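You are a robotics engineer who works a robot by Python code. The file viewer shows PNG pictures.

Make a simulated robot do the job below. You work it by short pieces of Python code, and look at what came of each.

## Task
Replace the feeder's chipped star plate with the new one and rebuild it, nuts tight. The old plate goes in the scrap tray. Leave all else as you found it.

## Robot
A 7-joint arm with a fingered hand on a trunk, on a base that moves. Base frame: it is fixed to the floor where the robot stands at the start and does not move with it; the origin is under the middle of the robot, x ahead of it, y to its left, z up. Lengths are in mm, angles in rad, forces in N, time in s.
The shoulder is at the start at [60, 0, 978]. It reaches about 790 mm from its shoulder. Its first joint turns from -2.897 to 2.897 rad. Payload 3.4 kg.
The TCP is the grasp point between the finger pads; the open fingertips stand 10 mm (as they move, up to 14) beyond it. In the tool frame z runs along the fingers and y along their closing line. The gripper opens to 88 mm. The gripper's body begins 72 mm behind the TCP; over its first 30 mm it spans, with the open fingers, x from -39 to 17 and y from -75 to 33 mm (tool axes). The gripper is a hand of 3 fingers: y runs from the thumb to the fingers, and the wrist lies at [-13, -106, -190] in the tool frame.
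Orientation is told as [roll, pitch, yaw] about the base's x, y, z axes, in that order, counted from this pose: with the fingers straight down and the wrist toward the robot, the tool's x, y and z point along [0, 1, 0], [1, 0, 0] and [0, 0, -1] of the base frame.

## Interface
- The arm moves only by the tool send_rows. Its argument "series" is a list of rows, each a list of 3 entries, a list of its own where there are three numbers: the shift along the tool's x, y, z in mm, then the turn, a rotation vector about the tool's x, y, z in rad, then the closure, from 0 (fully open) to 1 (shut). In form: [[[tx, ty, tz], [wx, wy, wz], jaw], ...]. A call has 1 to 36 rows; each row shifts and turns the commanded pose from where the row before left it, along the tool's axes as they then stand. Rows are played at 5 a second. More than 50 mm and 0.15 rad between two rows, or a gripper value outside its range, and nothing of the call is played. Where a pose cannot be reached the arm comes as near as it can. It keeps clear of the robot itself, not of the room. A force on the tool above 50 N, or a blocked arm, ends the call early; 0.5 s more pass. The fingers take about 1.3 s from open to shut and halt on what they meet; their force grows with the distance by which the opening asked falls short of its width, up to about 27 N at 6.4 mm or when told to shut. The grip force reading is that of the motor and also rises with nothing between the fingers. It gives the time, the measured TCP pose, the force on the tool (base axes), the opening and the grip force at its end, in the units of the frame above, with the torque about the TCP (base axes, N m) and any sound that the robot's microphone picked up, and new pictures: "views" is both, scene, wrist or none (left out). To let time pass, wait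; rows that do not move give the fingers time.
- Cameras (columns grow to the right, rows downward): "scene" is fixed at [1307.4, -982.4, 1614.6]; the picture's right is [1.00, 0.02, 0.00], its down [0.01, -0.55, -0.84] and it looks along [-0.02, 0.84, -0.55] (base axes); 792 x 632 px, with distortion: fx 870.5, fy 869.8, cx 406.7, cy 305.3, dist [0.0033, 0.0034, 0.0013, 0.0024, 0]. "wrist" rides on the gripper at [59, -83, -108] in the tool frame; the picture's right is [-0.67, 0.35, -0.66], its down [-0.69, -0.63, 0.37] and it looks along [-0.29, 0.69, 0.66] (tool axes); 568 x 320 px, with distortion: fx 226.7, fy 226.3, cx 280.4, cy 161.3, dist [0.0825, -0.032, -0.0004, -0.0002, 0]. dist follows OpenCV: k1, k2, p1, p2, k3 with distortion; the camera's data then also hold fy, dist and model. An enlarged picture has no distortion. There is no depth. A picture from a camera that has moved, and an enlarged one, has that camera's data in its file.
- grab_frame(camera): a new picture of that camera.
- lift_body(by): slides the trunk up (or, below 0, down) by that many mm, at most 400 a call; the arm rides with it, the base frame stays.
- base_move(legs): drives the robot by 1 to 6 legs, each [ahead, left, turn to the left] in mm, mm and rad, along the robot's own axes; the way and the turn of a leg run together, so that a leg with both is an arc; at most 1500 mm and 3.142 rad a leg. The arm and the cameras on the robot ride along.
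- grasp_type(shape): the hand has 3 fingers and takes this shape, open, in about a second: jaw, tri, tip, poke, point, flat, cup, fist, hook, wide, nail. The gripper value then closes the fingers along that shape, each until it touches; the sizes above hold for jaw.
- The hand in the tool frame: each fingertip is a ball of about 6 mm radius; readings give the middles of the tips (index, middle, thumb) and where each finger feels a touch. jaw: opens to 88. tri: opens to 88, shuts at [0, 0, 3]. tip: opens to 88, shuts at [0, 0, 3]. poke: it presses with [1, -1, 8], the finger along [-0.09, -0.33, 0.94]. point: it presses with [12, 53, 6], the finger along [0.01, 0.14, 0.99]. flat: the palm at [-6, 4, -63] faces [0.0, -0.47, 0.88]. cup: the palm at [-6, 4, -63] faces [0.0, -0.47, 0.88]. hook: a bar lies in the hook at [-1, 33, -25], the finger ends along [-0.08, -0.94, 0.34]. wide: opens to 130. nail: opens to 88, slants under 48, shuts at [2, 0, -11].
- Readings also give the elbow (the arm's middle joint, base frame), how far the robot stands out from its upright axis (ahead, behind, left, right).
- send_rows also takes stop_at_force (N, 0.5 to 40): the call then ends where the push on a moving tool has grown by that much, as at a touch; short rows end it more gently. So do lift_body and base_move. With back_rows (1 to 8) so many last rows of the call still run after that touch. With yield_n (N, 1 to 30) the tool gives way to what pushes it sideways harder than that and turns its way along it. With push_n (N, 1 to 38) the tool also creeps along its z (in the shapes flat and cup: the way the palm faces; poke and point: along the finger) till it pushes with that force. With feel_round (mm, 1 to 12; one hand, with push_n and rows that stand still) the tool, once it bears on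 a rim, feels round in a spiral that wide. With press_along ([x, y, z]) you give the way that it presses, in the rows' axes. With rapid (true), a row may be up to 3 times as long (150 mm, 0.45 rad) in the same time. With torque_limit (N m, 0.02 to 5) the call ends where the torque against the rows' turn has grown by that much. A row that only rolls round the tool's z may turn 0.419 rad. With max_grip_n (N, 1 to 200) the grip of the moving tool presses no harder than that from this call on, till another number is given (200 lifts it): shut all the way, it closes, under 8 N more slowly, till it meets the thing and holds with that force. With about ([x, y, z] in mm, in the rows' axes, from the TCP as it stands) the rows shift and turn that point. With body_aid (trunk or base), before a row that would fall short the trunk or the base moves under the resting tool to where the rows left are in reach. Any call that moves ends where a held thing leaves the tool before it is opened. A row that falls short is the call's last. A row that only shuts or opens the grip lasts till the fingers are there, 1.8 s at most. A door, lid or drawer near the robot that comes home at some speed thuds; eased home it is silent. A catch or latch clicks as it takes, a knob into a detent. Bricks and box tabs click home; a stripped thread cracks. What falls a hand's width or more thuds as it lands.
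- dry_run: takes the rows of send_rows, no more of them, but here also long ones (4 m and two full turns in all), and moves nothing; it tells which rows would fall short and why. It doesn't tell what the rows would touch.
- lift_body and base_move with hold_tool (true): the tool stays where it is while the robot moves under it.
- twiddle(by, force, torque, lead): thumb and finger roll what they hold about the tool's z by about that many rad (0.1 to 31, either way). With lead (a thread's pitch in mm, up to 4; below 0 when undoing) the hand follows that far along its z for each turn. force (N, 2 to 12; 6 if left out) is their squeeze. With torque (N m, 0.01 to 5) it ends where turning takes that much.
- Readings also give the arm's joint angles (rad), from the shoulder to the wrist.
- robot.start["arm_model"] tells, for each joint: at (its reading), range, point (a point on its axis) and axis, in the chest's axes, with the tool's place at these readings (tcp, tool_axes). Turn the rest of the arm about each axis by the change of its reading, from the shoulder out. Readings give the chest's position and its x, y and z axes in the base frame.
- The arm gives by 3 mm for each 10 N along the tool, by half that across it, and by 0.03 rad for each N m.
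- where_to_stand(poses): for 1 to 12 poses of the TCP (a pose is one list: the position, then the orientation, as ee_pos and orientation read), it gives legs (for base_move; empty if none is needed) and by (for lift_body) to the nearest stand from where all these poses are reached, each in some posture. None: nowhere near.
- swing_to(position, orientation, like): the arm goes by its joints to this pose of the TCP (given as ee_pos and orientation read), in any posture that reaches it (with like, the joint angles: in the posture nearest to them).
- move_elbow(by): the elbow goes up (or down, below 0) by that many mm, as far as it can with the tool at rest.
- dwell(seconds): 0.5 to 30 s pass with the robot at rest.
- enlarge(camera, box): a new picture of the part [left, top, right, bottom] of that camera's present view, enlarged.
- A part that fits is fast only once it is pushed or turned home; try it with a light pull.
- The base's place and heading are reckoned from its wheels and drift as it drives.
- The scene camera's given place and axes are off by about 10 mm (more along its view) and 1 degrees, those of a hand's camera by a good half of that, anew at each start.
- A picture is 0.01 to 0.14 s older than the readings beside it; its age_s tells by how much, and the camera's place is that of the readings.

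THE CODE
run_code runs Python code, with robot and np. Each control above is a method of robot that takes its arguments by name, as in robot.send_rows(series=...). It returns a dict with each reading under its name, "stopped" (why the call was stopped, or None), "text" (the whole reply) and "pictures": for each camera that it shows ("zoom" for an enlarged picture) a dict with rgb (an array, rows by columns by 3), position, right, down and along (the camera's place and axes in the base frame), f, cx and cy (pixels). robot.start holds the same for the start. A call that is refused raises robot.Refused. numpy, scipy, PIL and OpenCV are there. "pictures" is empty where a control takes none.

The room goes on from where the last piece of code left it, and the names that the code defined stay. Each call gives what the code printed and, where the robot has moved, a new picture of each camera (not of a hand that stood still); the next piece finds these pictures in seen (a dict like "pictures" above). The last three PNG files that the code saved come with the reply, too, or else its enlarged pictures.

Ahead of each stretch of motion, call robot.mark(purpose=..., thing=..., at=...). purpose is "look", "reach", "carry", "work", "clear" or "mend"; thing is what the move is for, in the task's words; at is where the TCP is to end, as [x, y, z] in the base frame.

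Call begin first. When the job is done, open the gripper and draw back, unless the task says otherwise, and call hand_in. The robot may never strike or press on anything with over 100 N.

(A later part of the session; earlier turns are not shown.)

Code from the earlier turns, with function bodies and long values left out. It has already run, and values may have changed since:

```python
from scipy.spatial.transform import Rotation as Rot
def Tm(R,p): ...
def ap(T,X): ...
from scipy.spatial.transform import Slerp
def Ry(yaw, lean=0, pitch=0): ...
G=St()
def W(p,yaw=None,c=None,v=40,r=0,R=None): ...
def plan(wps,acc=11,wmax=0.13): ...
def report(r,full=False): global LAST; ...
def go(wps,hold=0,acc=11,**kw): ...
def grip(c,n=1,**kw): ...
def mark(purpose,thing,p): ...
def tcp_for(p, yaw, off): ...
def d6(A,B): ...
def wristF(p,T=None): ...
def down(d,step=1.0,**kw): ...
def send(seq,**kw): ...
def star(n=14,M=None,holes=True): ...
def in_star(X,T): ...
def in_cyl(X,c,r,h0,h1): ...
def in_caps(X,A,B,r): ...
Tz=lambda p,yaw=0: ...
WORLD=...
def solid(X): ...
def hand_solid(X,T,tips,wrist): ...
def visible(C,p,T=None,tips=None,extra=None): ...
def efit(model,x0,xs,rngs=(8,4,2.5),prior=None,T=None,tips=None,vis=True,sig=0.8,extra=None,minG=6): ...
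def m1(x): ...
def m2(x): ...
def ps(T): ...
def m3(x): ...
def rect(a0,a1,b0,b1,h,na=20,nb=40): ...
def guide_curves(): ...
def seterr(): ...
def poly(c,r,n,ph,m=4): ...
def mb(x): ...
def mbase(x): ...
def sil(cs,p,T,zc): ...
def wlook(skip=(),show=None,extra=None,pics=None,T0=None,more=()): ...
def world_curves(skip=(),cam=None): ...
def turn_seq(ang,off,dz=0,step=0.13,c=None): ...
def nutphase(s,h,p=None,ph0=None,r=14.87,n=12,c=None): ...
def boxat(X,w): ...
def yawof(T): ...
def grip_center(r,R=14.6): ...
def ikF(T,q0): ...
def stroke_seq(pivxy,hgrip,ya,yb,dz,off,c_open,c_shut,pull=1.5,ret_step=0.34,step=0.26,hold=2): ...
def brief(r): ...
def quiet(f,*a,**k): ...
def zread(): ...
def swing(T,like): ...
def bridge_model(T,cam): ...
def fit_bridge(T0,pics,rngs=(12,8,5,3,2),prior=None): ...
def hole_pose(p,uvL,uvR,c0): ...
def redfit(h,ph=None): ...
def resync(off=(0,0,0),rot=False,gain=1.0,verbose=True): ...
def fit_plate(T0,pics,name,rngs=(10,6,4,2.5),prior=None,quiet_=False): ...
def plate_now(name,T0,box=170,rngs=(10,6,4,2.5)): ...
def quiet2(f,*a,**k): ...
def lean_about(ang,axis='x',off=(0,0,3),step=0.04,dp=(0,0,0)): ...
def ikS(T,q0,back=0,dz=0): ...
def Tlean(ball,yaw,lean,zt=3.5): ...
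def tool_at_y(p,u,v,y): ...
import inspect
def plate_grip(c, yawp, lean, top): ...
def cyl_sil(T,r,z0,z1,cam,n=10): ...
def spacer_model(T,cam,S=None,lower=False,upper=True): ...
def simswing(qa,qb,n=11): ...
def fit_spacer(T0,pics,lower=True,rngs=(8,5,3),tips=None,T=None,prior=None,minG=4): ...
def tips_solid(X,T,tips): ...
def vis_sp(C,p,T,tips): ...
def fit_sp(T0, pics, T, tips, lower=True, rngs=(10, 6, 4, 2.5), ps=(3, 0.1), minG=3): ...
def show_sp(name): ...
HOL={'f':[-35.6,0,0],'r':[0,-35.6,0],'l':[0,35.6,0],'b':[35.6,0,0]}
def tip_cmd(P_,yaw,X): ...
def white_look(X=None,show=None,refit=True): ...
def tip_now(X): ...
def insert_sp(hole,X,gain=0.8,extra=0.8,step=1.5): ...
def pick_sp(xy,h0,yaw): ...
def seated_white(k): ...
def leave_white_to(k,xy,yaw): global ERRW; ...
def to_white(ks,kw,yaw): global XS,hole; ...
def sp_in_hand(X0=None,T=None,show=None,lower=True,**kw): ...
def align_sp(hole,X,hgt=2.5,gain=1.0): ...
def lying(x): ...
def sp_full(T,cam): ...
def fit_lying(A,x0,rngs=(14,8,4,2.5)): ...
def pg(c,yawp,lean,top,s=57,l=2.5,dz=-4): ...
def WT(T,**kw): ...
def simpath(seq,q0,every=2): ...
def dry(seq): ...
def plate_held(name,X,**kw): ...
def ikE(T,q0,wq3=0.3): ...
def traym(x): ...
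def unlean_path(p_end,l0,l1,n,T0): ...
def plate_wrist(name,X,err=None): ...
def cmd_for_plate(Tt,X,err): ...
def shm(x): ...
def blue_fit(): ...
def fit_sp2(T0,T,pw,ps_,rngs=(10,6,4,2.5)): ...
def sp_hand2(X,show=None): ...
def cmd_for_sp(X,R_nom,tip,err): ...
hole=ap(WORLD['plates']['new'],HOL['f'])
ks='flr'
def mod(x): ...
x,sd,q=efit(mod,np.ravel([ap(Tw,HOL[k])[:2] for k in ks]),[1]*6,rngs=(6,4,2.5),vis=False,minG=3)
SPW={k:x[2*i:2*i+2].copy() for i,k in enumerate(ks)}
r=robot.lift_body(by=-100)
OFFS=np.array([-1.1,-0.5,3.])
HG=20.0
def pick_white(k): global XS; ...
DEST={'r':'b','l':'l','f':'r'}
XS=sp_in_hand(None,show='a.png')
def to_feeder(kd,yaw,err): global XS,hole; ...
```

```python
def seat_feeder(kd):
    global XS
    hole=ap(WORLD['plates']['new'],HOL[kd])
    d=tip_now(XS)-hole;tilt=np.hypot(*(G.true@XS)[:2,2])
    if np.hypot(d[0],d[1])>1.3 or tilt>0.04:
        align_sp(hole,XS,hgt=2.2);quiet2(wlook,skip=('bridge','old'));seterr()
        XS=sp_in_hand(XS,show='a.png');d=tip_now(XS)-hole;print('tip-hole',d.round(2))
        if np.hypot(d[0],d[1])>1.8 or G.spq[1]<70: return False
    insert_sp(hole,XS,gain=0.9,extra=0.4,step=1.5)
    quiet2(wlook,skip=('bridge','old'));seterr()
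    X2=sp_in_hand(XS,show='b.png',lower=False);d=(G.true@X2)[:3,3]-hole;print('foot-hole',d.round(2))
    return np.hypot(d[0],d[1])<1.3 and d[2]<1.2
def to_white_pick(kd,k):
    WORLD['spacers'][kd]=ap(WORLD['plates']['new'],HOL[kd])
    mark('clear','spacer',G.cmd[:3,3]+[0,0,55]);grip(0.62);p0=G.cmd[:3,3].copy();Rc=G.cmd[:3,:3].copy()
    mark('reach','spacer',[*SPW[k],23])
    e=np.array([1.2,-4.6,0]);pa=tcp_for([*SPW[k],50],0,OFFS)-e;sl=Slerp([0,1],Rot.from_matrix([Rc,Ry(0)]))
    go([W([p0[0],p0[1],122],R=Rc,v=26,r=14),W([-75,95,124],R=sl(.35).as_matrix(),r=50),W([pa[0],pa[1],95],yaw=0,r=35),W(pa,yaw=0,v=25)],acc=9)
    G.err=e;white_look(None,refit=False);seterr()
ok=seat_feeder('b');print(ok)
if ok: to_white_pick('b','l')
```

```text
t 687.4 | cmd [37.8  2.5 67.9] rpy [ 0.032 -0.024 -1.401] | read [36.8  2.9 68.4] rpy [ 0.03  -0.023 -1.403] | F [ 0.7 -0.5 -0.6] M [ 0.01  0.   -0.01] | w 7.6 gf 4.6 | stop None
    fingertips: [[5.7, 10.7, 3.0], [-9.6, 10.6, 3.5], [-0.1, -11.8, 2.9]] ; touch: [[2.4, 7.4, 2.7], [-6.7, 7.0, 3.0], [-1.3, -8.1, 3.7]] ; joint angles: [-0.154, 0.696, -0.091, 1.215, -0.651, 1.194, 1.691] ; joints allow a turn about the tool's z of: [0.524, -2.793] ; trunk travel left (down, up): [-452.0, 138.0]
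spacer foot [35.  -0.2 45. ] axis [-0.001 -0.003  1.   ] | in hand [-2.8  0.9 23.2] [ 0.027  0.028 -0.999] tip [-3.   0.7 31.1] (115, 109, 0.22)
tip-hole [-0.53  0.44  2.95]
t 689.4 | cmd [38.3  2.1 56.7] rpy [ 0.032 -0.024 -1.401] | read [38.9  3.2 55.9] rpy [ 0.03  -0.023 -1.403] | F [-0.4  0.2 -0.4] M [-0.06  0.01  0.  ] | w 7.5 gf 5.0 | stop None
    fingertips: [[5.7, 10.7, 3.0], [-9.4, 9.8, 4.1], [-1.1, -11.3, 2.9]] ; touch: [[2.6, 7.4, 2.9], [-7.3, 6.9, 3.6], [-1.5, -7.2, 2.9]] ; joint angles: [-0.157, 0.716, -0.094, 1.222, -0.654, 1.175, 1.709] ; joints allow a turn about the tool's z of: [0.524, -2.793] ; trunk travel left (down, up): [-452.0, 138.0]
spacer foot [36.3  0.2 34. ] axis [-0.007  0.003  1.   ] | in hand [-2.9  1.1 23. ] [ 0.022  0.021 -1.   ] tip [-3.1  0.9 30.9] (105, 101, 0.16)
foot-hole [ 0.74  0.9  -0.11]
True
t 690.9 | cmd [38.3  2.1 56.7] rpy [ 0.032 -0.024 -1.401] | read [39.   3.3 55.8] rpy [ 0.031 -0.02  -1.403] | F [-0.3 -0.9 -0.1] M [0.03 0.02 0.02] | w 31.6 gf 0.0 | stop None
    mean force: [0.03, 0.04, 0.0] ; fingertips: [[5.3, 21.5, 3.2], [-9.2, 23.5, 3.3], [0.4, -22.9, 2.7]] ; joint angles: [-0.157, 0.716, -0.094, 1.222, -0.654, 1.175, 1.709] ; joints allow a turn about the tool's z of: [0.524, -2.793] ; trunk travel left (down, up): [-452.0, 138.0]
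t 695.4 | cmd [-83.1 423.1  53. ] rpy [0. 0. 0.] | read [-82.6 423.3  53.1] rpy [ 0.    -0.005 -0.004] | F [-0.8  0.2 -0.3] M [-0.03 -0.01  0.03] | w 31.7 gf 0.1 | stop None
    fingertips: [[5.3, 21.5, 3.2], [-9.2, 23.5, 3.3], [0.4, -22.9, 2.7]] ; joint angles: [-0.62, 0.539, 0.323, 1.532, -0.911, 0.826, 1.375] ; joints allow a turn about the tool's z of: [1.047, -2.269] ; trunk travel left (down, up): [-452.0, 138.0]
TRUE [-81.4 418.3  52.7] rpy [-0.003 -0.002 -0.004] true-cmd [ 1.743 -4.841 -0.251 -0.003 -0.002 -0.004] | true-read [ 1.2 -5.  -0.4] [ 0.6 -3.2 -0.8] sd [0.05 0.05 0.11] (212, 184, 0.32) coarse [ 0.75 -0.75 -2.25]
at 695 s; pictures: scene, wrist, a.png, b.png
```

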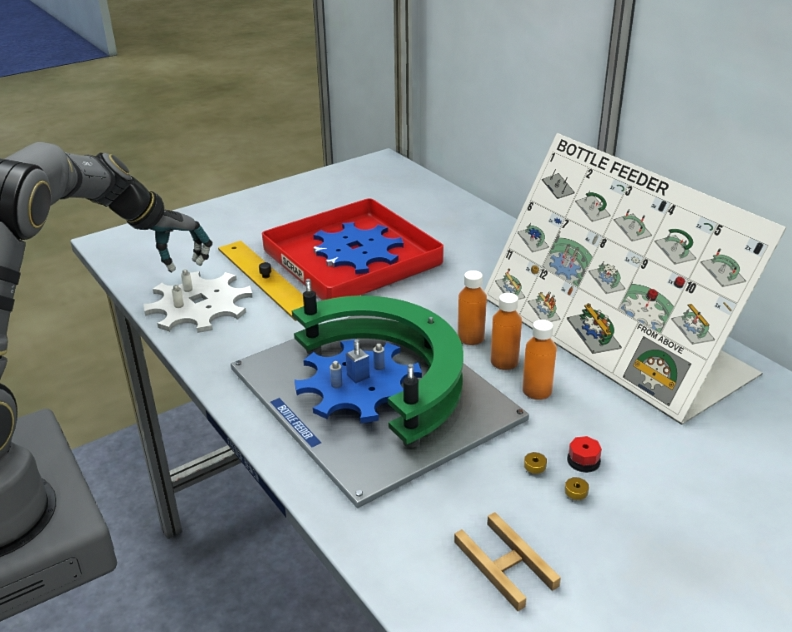

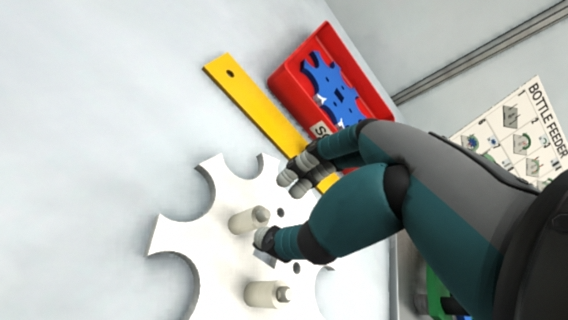

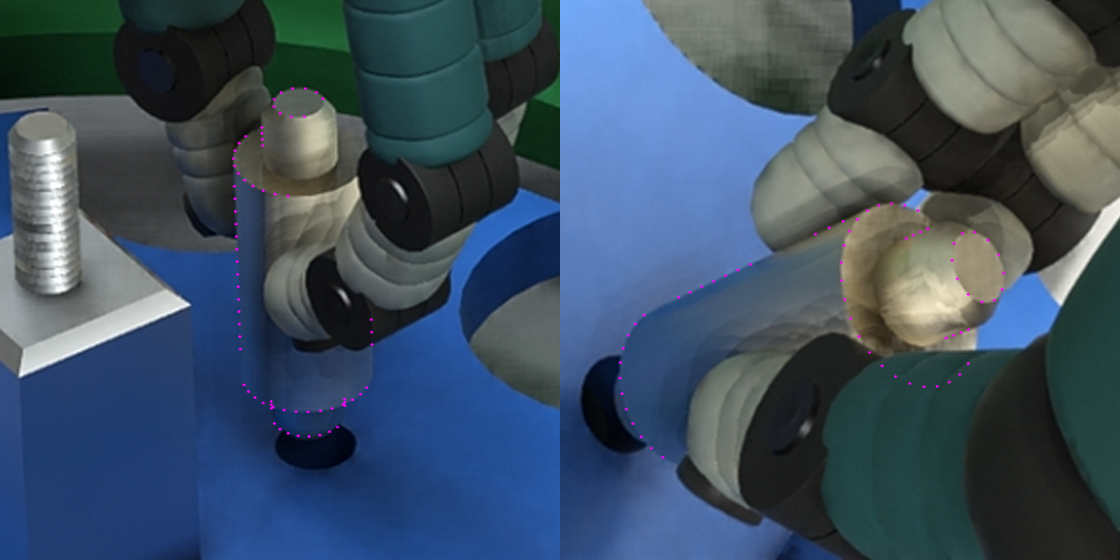

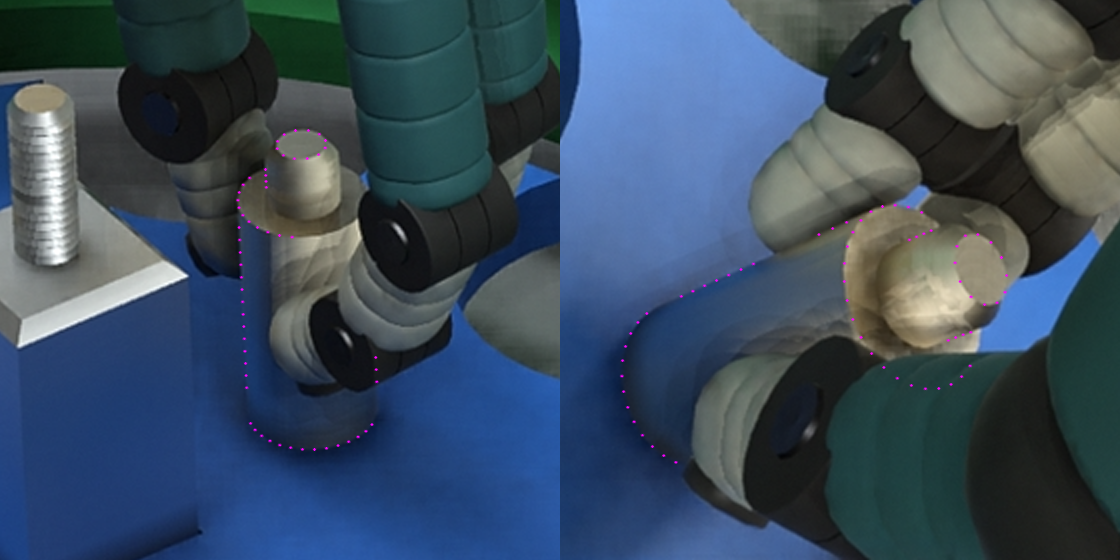

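```python
Tb_=blue_fit()
OFFS=np.array([-1.3,0.4,3.])
ok=pick_white('l')
if ok and G.spq[1]>85: to_feeder('l',0,[0.8,0.3,0])
```

```text
new [ 0.1  0.3 34.2] rpy [ 0.    -0.    -0.015] [0.021 0.022 0.001 0.    0.    0.   ] (155, 154, 0.16)
t 696.7 | cmd [-84.6 423.6  23.3] rpy [0. 0. 0.] | read [-83.5 424.1  22.3] rpy [ 0.    -0.005 -0.004] | F [ 0.  -0.6  1.2] M [-0.02  0.01  0.01] | w 31.0 gf 0.1 | stop None
    fingertips: [[5.3, 21.5, 3.2], [-8.8, 21.8, 3.2], [0.4, -22.9, 2.7]] ; joint angles: [-0.648, 0.581, 0.288, 1.567, -0.965, 0.768, 1.456] ; joints allow a turn about the tool's z of: [1.222, -2.269] ; trunk travel left (down, up): [-452.0, 138.0]
miss [-0.   0.3 -0.1]
t 698.3 | cmd [-84.6 423.6  23.3] rpy [0. 0. 0.] | read [-83.6 424.3  22.6] rpy [ 0.    -0.005 -0.004] | F [-1.   0.2  1.1] M [0.01 0.02 0.04] | w 6.3 gf 3.7 | stop None
    mean force: [-0.07, 0.05, 0.38] ; fingertips: [[5.3, 11.5, 3.5], [-10.9, 12.1, 3.5], [-0.7, -11.0, 3.3]] ; touch: [[2.1, 8.1, 3.7], [-5.5, 8.9, 2.6], [-0.5, -6.5, 4.4]] ; joint angles: [-0.648, 0.581, 0.288, 1.567, -0.965, 0.768, 1.456] ; joints allow a turn about the tool's z of: [1.222, -2.269] ; trunk travel left (down, up): [-452.0, 138.0]
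t 699.9 | cmd [-84.6 423.6  36.3] rpy [0. 0. 0.] | read [-83.8 423.5  35.2] rpy [ 0.    -0.005 -0.004] | F [-0.3  1.  -0.3] M [-0.    0.05 -0.03] | w 6.0 gf 5.0 | stop None
    mean force: [-0.12, -0.01, 0.07] ; fingertips: [[5.3, 11.5, 3.5], [-8.3, 12.2, 3.4], [-0.7, -11.0, 3.3]] ; touch: [[3.2, 7.8, 3.8], [-6.0, 8.4, 3.1], [-0.6, -6.0, 4.2]] ; joint angles: [-0.637, 0.559, 0.3, 1.559, -0.939, 0.791, 1.422] ; joints allow a turn about the tool's z of: [1.222, -2.269] ; trunk travel left (down, up): [-452.0, 138.0]
spacer foot [-81.9 415.7  13. ] axis [0.065 0.015 0.998] | in hand [-2.4  1.1 22.9] [ 0.014  0.067 -0.998] tip [-2.5  0.5 30.8] (122, 114, 0.28)
24 rows
t 705.1 | cmd [-2.8 37.6 70.9] rpy [ 0.015 -0.065  0.003] | read [-3.6 37.2 72. ] rpy [ 0.014 -0.062  0.003] | F [ 0.2 -0.  -0.3] M [-0.02 -0.01  0.02] | w 6.9 gf 5.4 | stop None
    fingertips: [[5.3, 11.5, 3.5], [-8.3, 12.2, 3.4], [1.0, -10.7, 2.6]] ; touch: [[3.1, 8.2, 4.1], [-5.6, 8.6, 3.8], [0.2, -6.1, 3.0]] ; joint angles: [0.197, 0.26, 0.094, 1.874, 0.293, 0.323, -0.401] ; joints allow a turn about the tool's z of: [0.0, -2.094] ; trunk travel left (down, up): [-452.0, 138.0]
TRUE [-3.5 35.5 71.4] rpy [ 0.012 -0.064  0.002] true-cmd [-0.638 -2.095  0.555 -0.004  0.    -0.001] | true-read [ 0.1 -1.7 -0.6] [-0.6 -0.7  0.2] sd [0.02 0.04 0.05] (209, 207, 0.13) coarse [-0.75 -1.5   0.  ]
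spacer foot [-1.  33.6 48.4] axis [0.017 0.005 1.   ] | in hand [-2.2  1.  23.1] [ 0.017  0.081 -0.997] tip [-2.3  0.4 31. ] (117, 113, 0.16)
tip-hole [-1.69 -2.32  6.36]
at 705 s; pictures: scene, wrist, a.png, b.png
```

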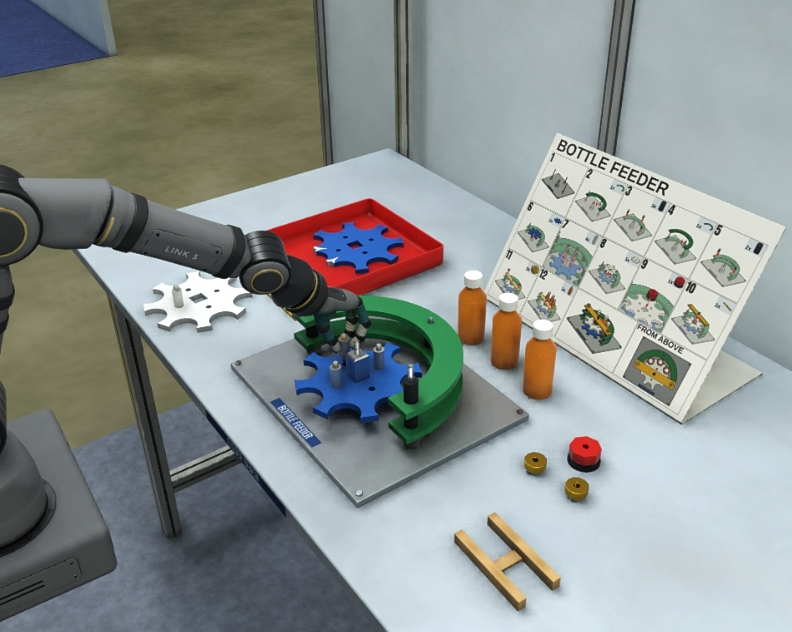

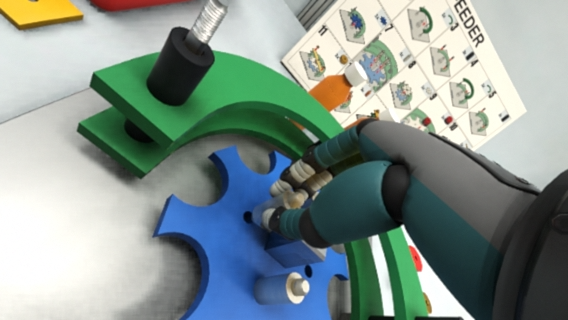

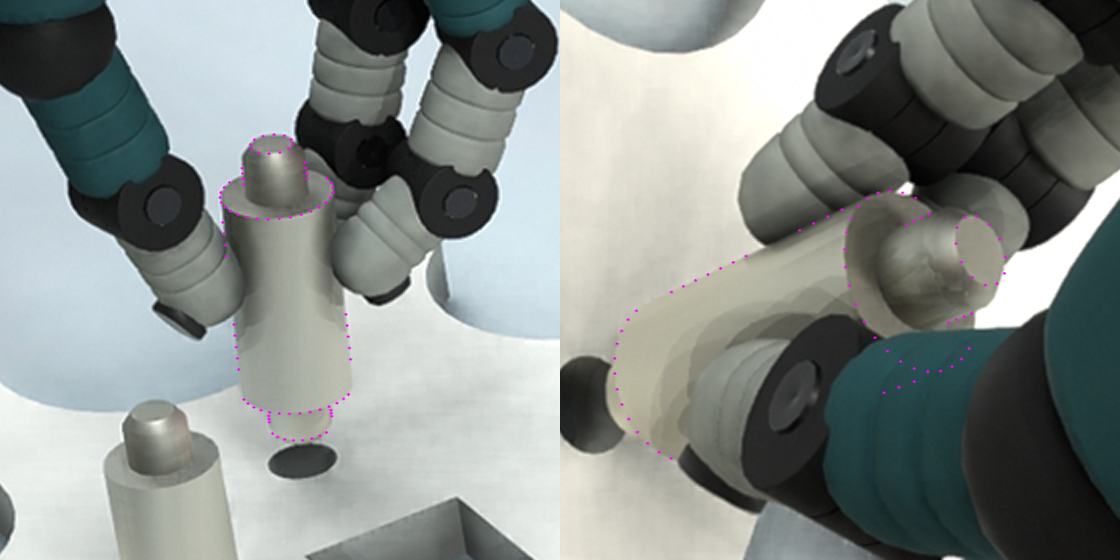

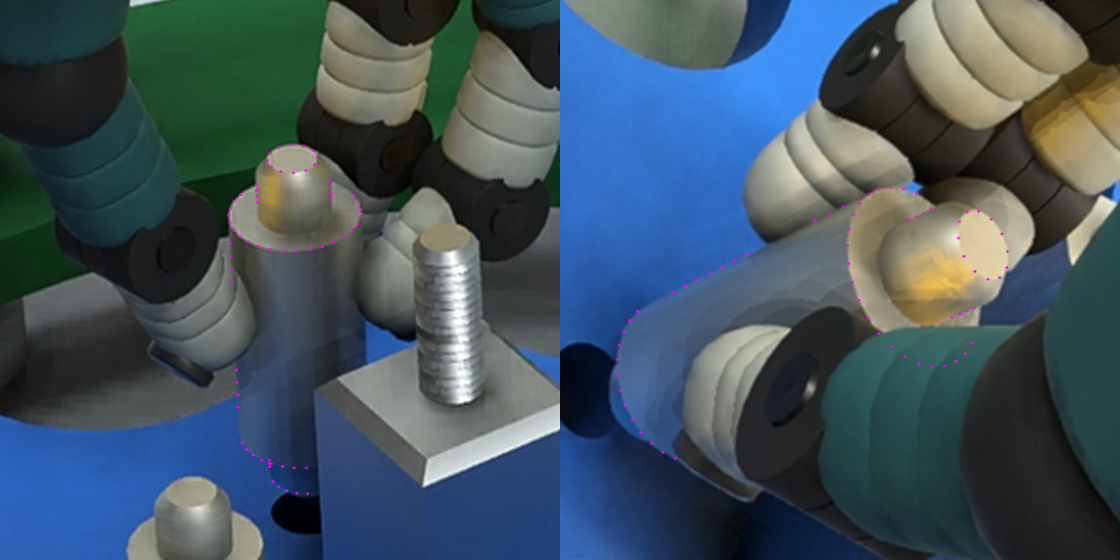

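```python
ok=seat_feeder('l');print(ok)
if ok: to_white_pick('l','f')
```

```text
t 705.9 | cmd [-1.6 39.8 66.7] rpy [ 0.021 -0.081  0.003] | read [-1.7 39.6 67.1] rpy [ 0.021 -0.08  -0.   ] | F [ 0.7 -0.2  0.3] M [ 0.01 -0.03  0.03] | w 5.1 gf 4.6 | stop None
    fingertips: [[5.3, 11.5, 3.5], [-8.3, 12.2, 3.4], [0.2, -11.4, 2.9]] ; touch: [[2.6, 7.8, 4.5], [-5.6, 8.0, 2.8], [-0.6, -6.1, 4.1]] ; joint angles: [0.218, 0.264, 0.12, 1.894, 0.328, 0.286, -0.435] ; joints allow a turn about the tool's z of: [0.0, -2.094] ; trunk travel left (down, up): [-452.0, 138.0]
spacer foot [ 1.  35.3 44.2] axis [-0.028  0.013  1.   ] | in hand [-3.   1.5 23.6] [ 0.031  0.054 -0.998] tip [-3.2  1.1 31.5] (110, 107, 0.17)
tip-hole [ 0.61 -0.72  2.17]
t 707.6 | cmd [-2.2 40.4 56.2] rpy [ 0.021 -0.081  0.003] | read [-0.9 40.  57.3] rpy [ 0.021 -0.08  -0.   ] | F [-0.3 -0.4  1.1] M [0.02 0.02 0.02] | w 5.1 gf 4.6 | stop None
    fingertips: [[5.3, 11.5, 3.5], [-8.3, 12.2, 3.4], [0.2, -11.4, 2.9]] ; touch: [[3.6, 7.7, 4.0], [-6.0, 8.4, 2.8], [0.4, -6.9, 4.3]] ; joint angles: [0.227, 0.281, 0.133, 1.906, 0.339, 0.255, -0.452] ; joints allow a turn about the tool's z of: [0.0, -2.094] ; trunk travel left (down, up): [-452.0, 138.0]
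spacer foot [ 0.6 36.3 34.3] axis [-0.021  0.01   1.   ] | in hand [-2.9  1.4 23.4] [ 0.028  0.062 -0.998] tip [-3.1  0.9 31.2] (98, 94, 0.13)
foot-hole [-0.01  0.39  0.19]
True
t 708.9 | cmd [-2.2 40.4 56.2] rpy [ 0.021 -0.081  0.003] | read [-2.3 39.3 57. ] rpy [ 0.021 -0.08  -0.   ] | F [-0.4 -0.5 -0.4] M [-0.04  0.    0.01] | w 31.9 gf 0.0 | stop None
    mean force: [0.05, 0.14, 0.77] ; fingertips: [[5.5, 23.6, 3.8], [-9.3, 23.5, 2.0], [-0.1, -23.7, 2.7]] ; joint angles: [0.232, 0.283, 0.138, 1.908, 0.344, 0.253, -0.457] ; joints allow a turn about the tool's z of: [0.0, -2.094] ; trunk travel left (down, up): [-452.0, 138.0]
t 712.8 | cmd [-116.9  384.9   53. ] rpy [0. 0. 0.] | read [-117.   385.5   51.2] rpy [-0.001  0.001  0.001] | F [ 0.1 -0.3  0.2] M [-0.01 -0.    0.02] | w 32.0 gf 0.0 | stop None
    fingertips: [[5.5, 23.6, 3.8], [-9.8, 22.1, 2.9], [-0.1, -23.7, 2.7]] ; joint angles: [-0.361, 0.398, 0.588, 1.798, -1.035, 0.805, 1.497] ; joints allow a turn about the tool's z of: [1.571, -2.793] ; trunk travel left (down, up): [-452.0, 138.0]
TRUE [-114.9  380.9   52. ] rpy [-0.003 -0.     0.001] true-cmd [ 2.024 -4.015 -0.96  -0.003 -0.     0.001] | true-read [ 2.2 -4.6  0.8] [ 1.6 -2.6 -0.4] sd [0.04 0.03 0.06] (328, 311, 0.24) coarse [ 0.75  0.   -0.75]
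at 713 s; pictures: scene, wrist, a.png, b.png
```

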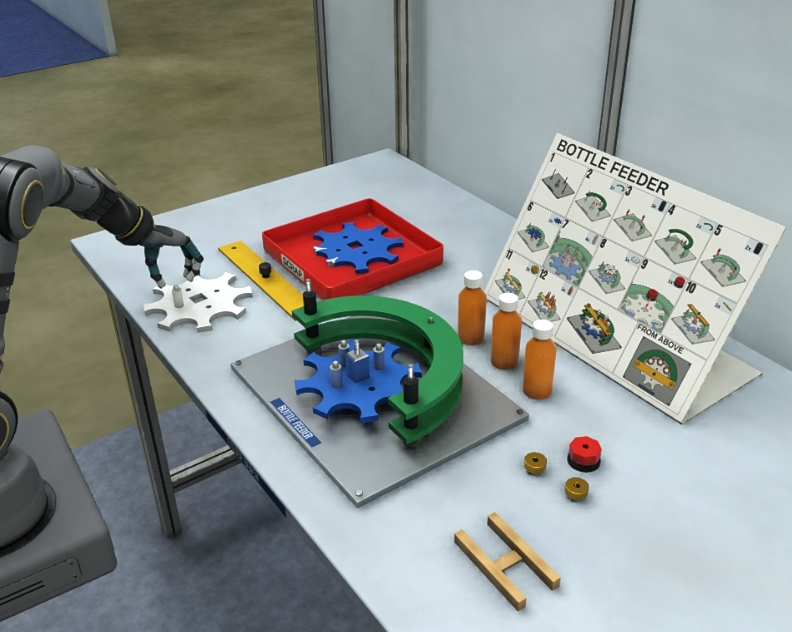

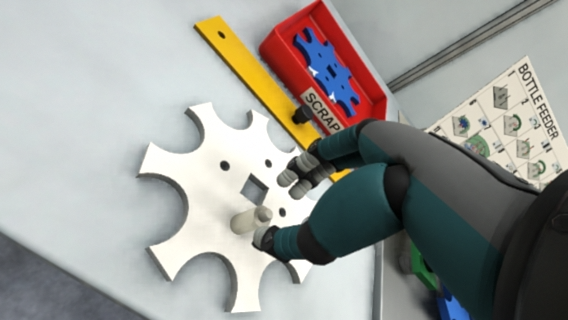

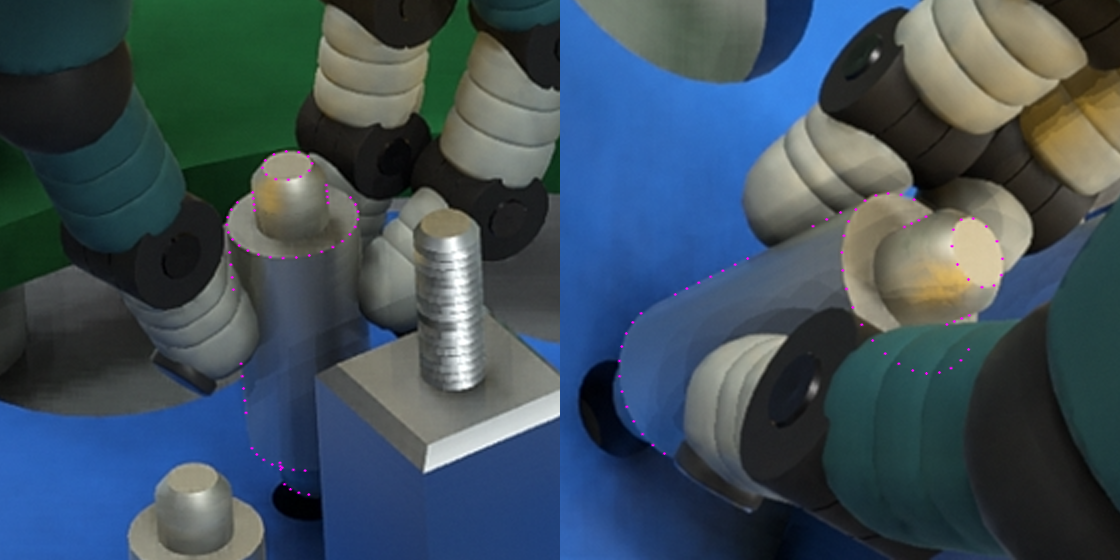

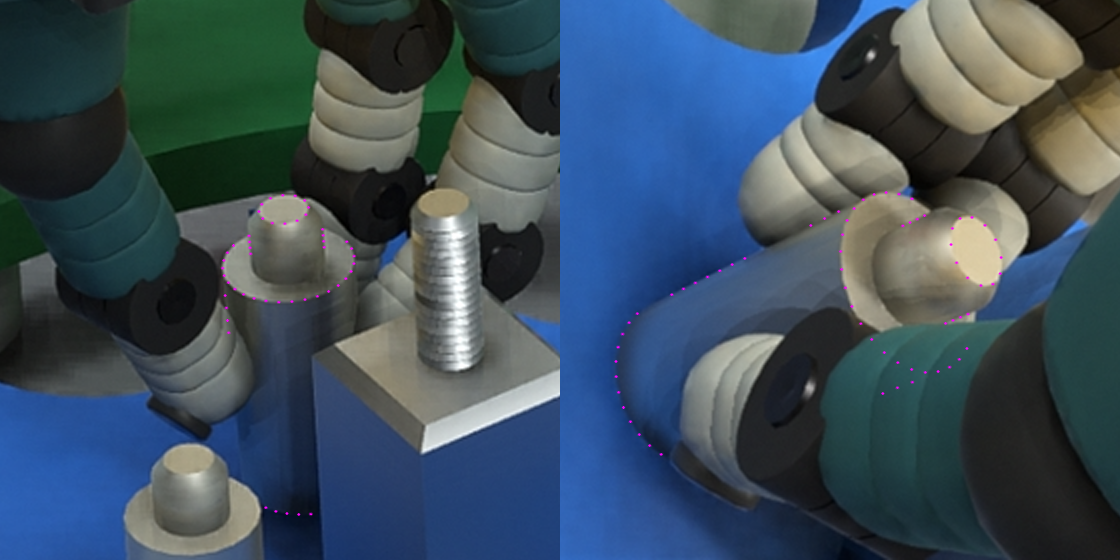

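```python
Tb_=blue_fit()
ok=pick_white('f')
if ok and G.spq[1]>85: to_feeder('r',0,[-0.4,-1.0,0])
```

```text
new [ 0.1  0.3 34.2] rpy [ 0.    -0.    -0.015] [0.022 0.024 0.001 0.    0.    0.   ] (138, 137, 0.16)
t 713.9 | cmd [-117.7  384.4   24. ] rpy [0. 0. 0.] | read [-118.   383.9   22.7] rpy [0.001 0.001 0.001] | F [-0.6 -0.7  0. ] M [ 0.   -0.01  0.  ] | w 30.7 gf 0.1 | stop None
    fingertips: [[5.0, 21.7, 4.0], [-9.8, 22.1, 2.9], [0.0, -23.1, 3.3]] ; joint angles: [-0.394, 0.44, 0.546, 1.84, -1.117, 0.757, 1.595] ; joints allow a turn about the tool's z of: [1.745, -2.967] ; trunk travel left (down, up): [-452.0, 138.0]
miss [ 0.8  1.9 -0.2]
t 714.7 | cmd [-117.2  385.7   24. ] rpy [0. 0. 0.] | read [-118.2  384.3   22.9] rpy [0.001 0.001 0.001] | F [-0.4  0.1 -0.8] M [ 0.03  0.02 -0.05] | w 12.9 gf 0.0 | stop None
    fingertips: [[5.2, 11.6, 4.7], [-8.7, 13.8, 3.0], [1.1, -14.0, 3.5]] ; touch: [[2.3, 6.4, 4.0], -, [-0.4, -8.1, 3.0]] ; joint angles: [-0.398, 0.445, 0.545, 1.833, -1.119, 0.761, 1.597] ; joints allow a turn about the tool's z of: [1.745, -2.967] ; trunk travel left (down, up): [-452.0, 138.0]
touches [[2.3, 6.4, 4.0], None, [-0.4, -8.1, 3.0]]
at 715 s; pictures: scene, wrist, 990_zoom.png, 991_zoom.png, 992_zoom.png
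```

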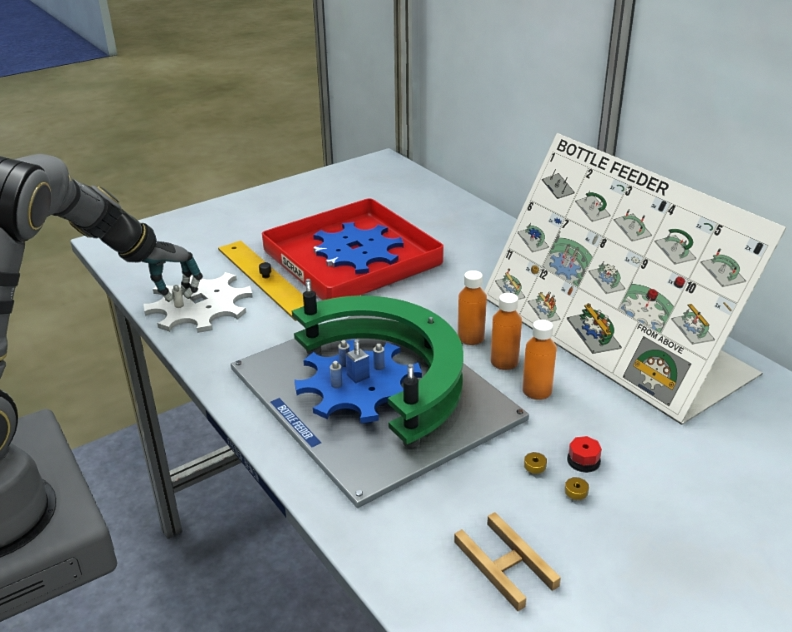

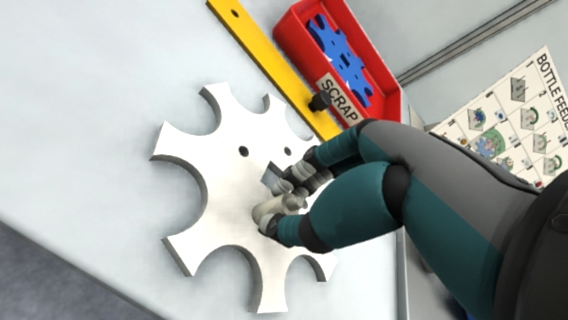

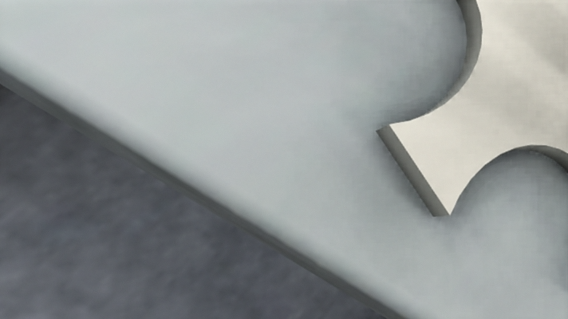

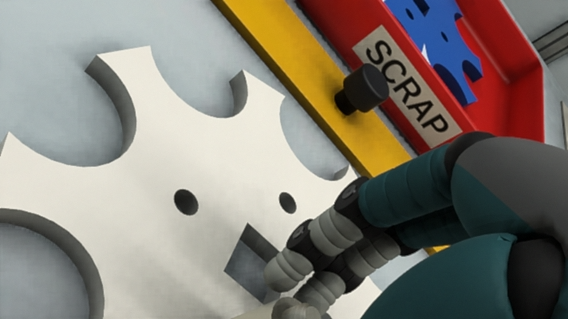

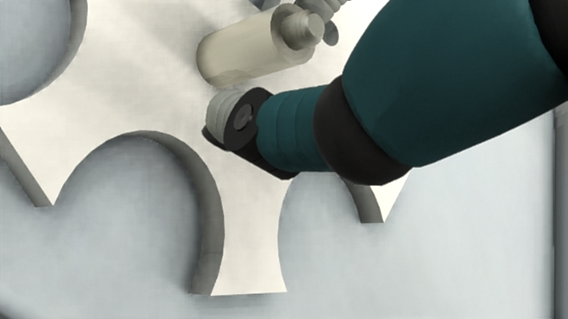

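```python
r=grip(1.0,n=2,max_grip_n=5)
if len([t for t in r.get('touch',[]) if t is not None])>=3:
    WORLD['spacers'].pop('wf',None)
    mark('carry','spacer',[*ap(WORLD['plates']['new'],HOL['r'])[:2],57])
    p0=G.cmd[:3,3].copy();r=go([W(p0+[0,0,13],yaw=0,v=4)],acc=3,hold=3)
    XS=Tm(np.diag([1,-1,-1.]),[-2,0.5,HG+3])
    quiet2(white_look,XS,refit=False);seterr()
    XS=sp_in_hand(XS,show='a.png')
```

```text
t 715.5 | cmd [-117.2  385.7   24. ] rpy [0. 0. 0.] | read [-118.4  384.7   23.1] rpy [0.001 0.001 0.001] | F [-1.   0.2  0.4] M [-0.    0.01  0.02] | w 5.5 gf 3.1 | stop None
    mean force: [-0.27, 0.14, 0.51] ; fingertips: [[5.0, 7.7, 3.7], [-9.5, 11.0, 3.9], [-0.9, -11.3, 2.5]] ; touch: [[2.5, 5.0, 3.5], [-6.5, 7.5, 2.9], [-1.8, -8.0, 2.3]] ; joint angles: [-0.398, 0.445, 0.545, 1.831, -1.119, 0.761, 1.595] ; joints allow a turn about the tool's z of: [1.745, -2.967] ; trunk travel left (down, up): [-452.0, 138.0]
t 717.6 | cmd [-117.2  385.7   37. ] rpy [0. 0. 0.] | read [-118.2  385.3   36.2] rpy [0.001 0.001 0.001] | F [ 0.7 -0.3  0.2] M [ 0.    0.02 -0.03] | w 6.5 gf 4.6 | stop None
    mean force: [0.11, -0.04, -0.2] ; fingertips: [[4.7, 8.8, 3.9], [-9.6, 11.2, 3.5], [0.0, -12.0, 3.5]] ; touch: [[2.9, 5.6, 3.6], [-8.3, 7.2, 3.2], [-1.4, -7.6, 2.8]] ; joint angles: [-0.386, 0.421, 0.562, 1.817, -1.075, 0.78, 1.55] ; joints allow a turn about the tool's z of: [1.745, -2.793] ; trunk travel left (down, up): [-452.0, 138.0]
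spacer foot [-115.8  377.9   13.9] axis [ 0.031 -0.001  1.   ] | in hand [-3.4  0.4 22.8] [-0.003  0.031 -1.   ] tip [-3.4  0.1 30.7] (124, 118, 0.21)
at 718 s; pictures: scene, wrist, a.png
```

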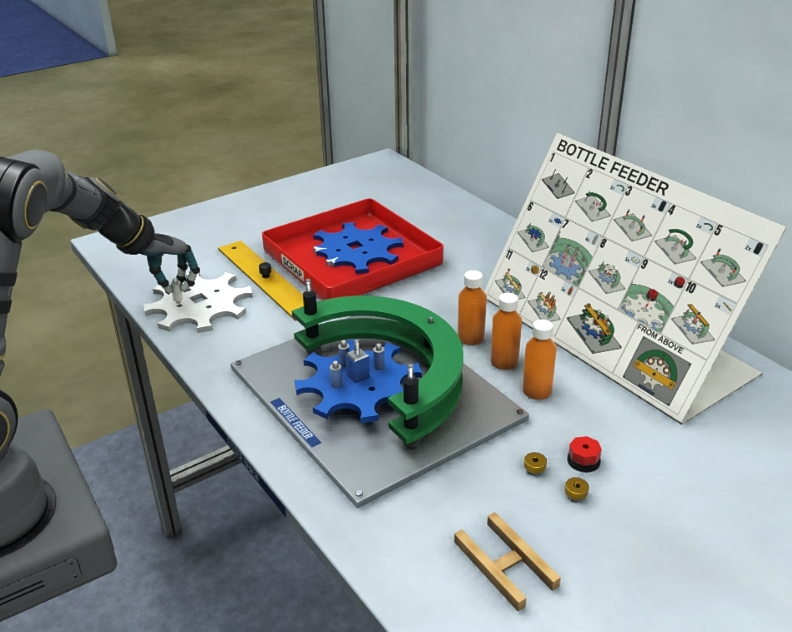

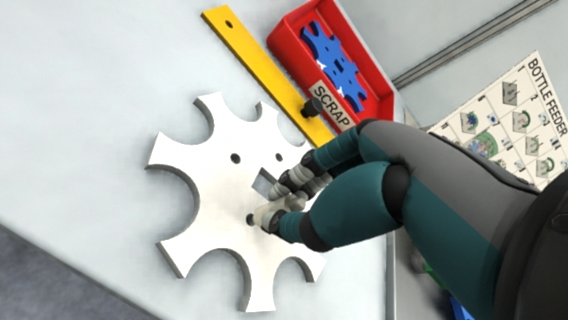

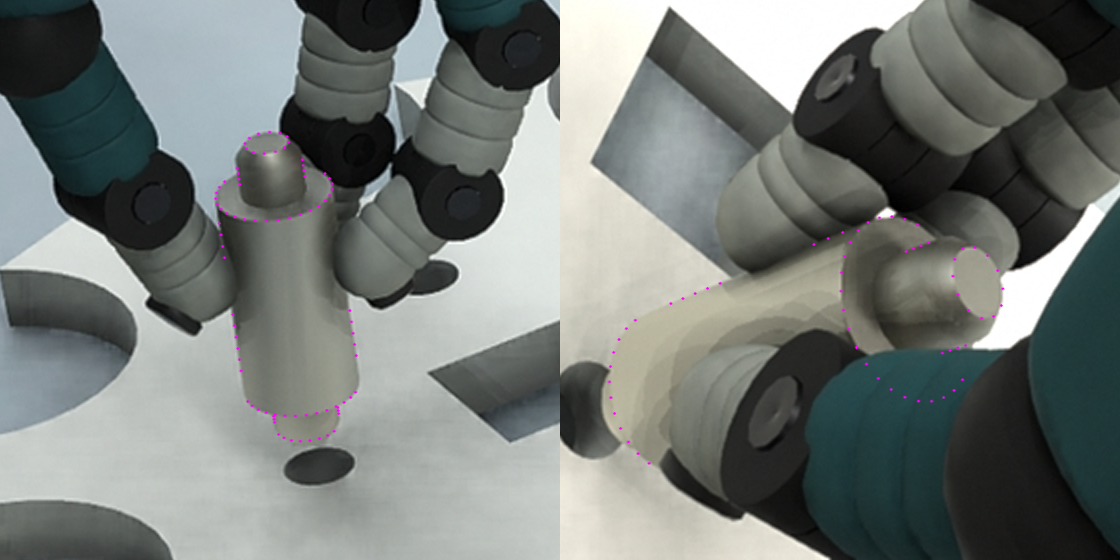

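```python
r=robot.dwell(seconds=1.5);report(r)
XS=sp_in_hand(XS,show='a.png')
```

```text
t 719.1 | cmd [-117.2  385.7   37. ] rpy [0. 0. 0.] | read [-117.2  385.5   36.1] rpy [0.001 0.001 0.001] | F [ 0.  -0.3 -0.1] M [-0.01  0.02  0.  ] | w 6.8 gf 4.7 | stop None
    mean force: [0.22, 0.2, -0.35] ; fingertips: [[4.7, 8.8, 3.9], [-9.6, 11.2, 3.5], [0.0, -12.0, 3.5]] ; touch: [[3.3, 4.8, 4.3], [-8.9, 6.7, 3.1], [-1.2, -8.5, 3.1]] ; joint angles: [-0.386, 0.422, 0.562, 1.813, -1.075, 0.782, 1.546] ; trunk travel left (down, up): [-452.0, 138.0]
spacer foot [-115.3  378.3   14.2] axis [ 0.031 -0.     1.   ] | in hand [-3.   0.9 22.6] [-0.002  0.031 -1.   ] tip [-3.   0.6 30.5] (104, 87, 0.25)
at 719 s; pictures: scene, wrist, a.png
```

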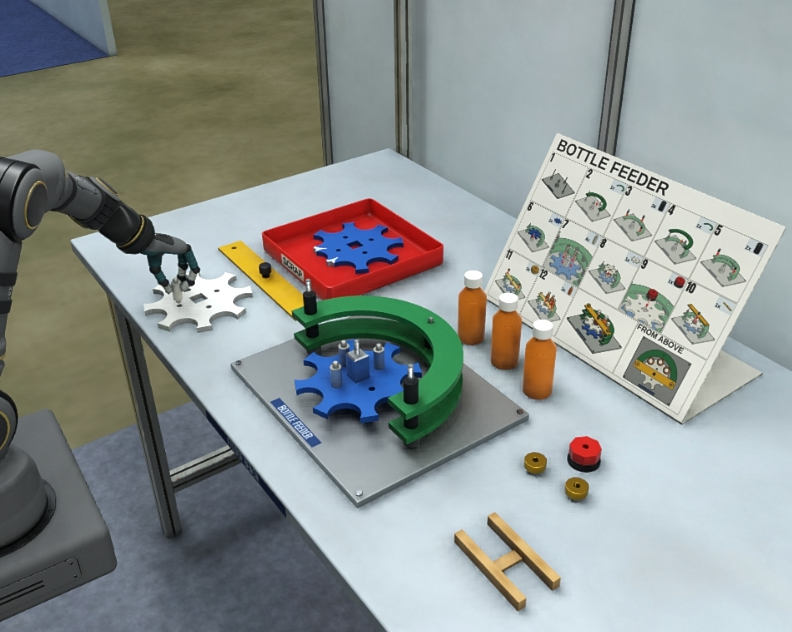

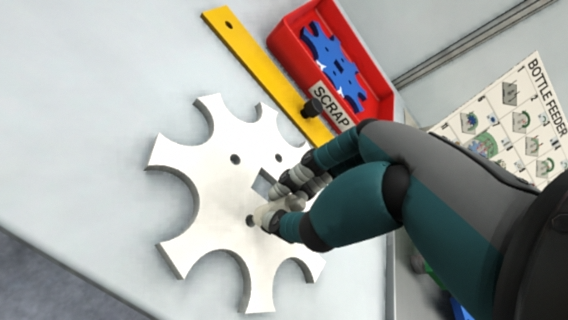

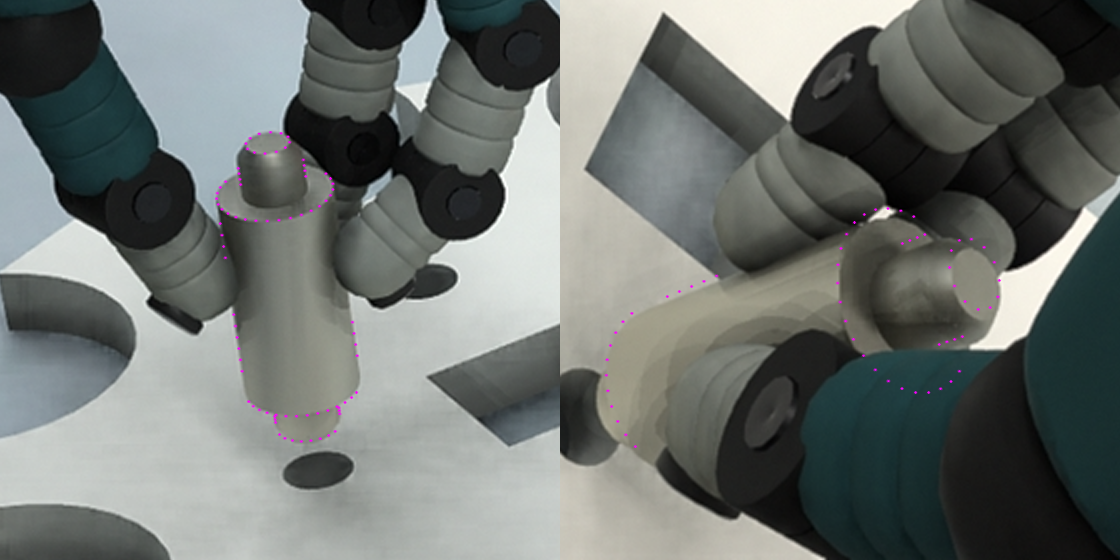

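```python
XS[:3,3]=[-3.4,0.4,22.8]
if to_feeder('r',0,[-0.4,-1.0,0]):
    ok=seat_feeder('r');print(ok)
```

```text
28 rows
t 725.3 | cmd [ -1.2 -30.9  70.8] rpy [-0.    -0.031  0.   ] | read [ -0.8 -31.6  71. ] rpy [-0.003 -0.036 -0.002] | F [ 0.9 -0.5 -0.6] M [ 0.03 -0.01  0.04] | w 7.5 gf 5.1 | stop None
    fingertips: [[5.6, 6.6, 2.5], [-9.4, 10.9, 3.6], [1.9, -11.3, 2.7]] ; touch: [[2.7, 3.6, 2.9], [-7.0, 6.4, 2.4], [-0.6, -7.3, 3.1]] ; joint angles: [0.384, 0.328, 0.131, 1.77, 0.38, 0.421, -0.614] ; joints allow a turn about the tool's z of: [2.443, -1.745] ; trunk travel left (down, up): [-452.0, 138.0]
TRUE [ -2.9 -32.8  71. ] rpy [-0.005 -0.037 -0.003] true-cmd [-1.774 -1.923  0.188 -0.005 -0.006 -0.004] | true-read [-2.1 -1.3 -0. ] [-2.2 -0.1 -0.3] sd [0.03 0.03 0.04] (186, 182, 0.22) coarse [-1.5  0.   0. ]
spacer foot [ -1.7 -36.6  48.3] axis [-0.015 -0.047  0.999] | in hand [-3.7  0.5 22.8] [-0.052  0.022 -0.998] tip [-3.3  0.3 30.6] (120, 117, 0.23)
tip-hole [-1.09 -0.89  6.26]
t 726.4 | cmd [  0.4 -28.6  66.6] rpy [-0.047 -0.016  0.001] | read [  1.1 -31.1  66.1] rpy [-0.043 -0.016 -0.003] | F [ 0.1 -0.2  0.1] M [-0.03  0.01 -0.01] | w 5.6 gf 4.8 | stop None
    fingertips: [[5.6, 6.6, 2.5], [-9.4, 10.9, 3.6], [0.2, -11.5, 2.5]] ; touch: [[2.0, 5.0, 2.7], [-7.6, 7.6, 3.2], [-1.4, -7.6, 2.9]] ; joint angles: [0.314, 0.339, 0.08, 1.761, 0.293, 0.412, -0.532] ; joints allow a turn about the tool's z of: [2.269, -1.745] ; trunk travel left (down, up): [-452.0, 138.0]
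spacer foot [  0.6 -36.4  43.9] axis [-0.009 -0.005  1.   ] | in hand [-4.2  1.2 23.1] [-0.05   0.009 -0.999] tip [-3.8  1.2 31. ] (114, 110, 0.21)
tip-hole [ 1.14 -1.05  1.83]
t 728.3 | cmd [ -0.6 -27.6  56.5] rpy [-0.047 -0.016  0.001] | read [ -1.7 -28.5  57.2] rpy [-0.043 -0.016 -0.003] | F [ 0.1 -0.1  0.2] M [-0.01 -0.04 -0.01] | w 5.6 gf 5.2 | stop None
    fingertips: [[5.6, 6.6, 2.5], [-9.1, 11.8, 3.7], [0.2, -11.5, 2.5]] ; touch: [[1.6, 5.1, 3.5], [-7.7, 7.9, 3.3], [-2.0, -6.8, 3.4]] ; joint angles: [0.319, 0.346, 0.089, 1.782, 0.302, 0.382, -0.546] ; joints allow a turn about the tool's z of: [2.443, -1.745] ; trunk travel left (down, up): [-452.0, 138.0]
spacer foot [ -0.9 -35.   34.7] axis [-0.011 -0.004  1.   ] | in hand [-4.3  1.4 23. ] [-0.05   0.007 -0.999] tip [-3.9  1.3 30.9] (106, 102, 0.24)
foot-hole [-0.47  0.35  0.55]
True
at 728 s; pictures: scene, wrist, a.png, b.png
```

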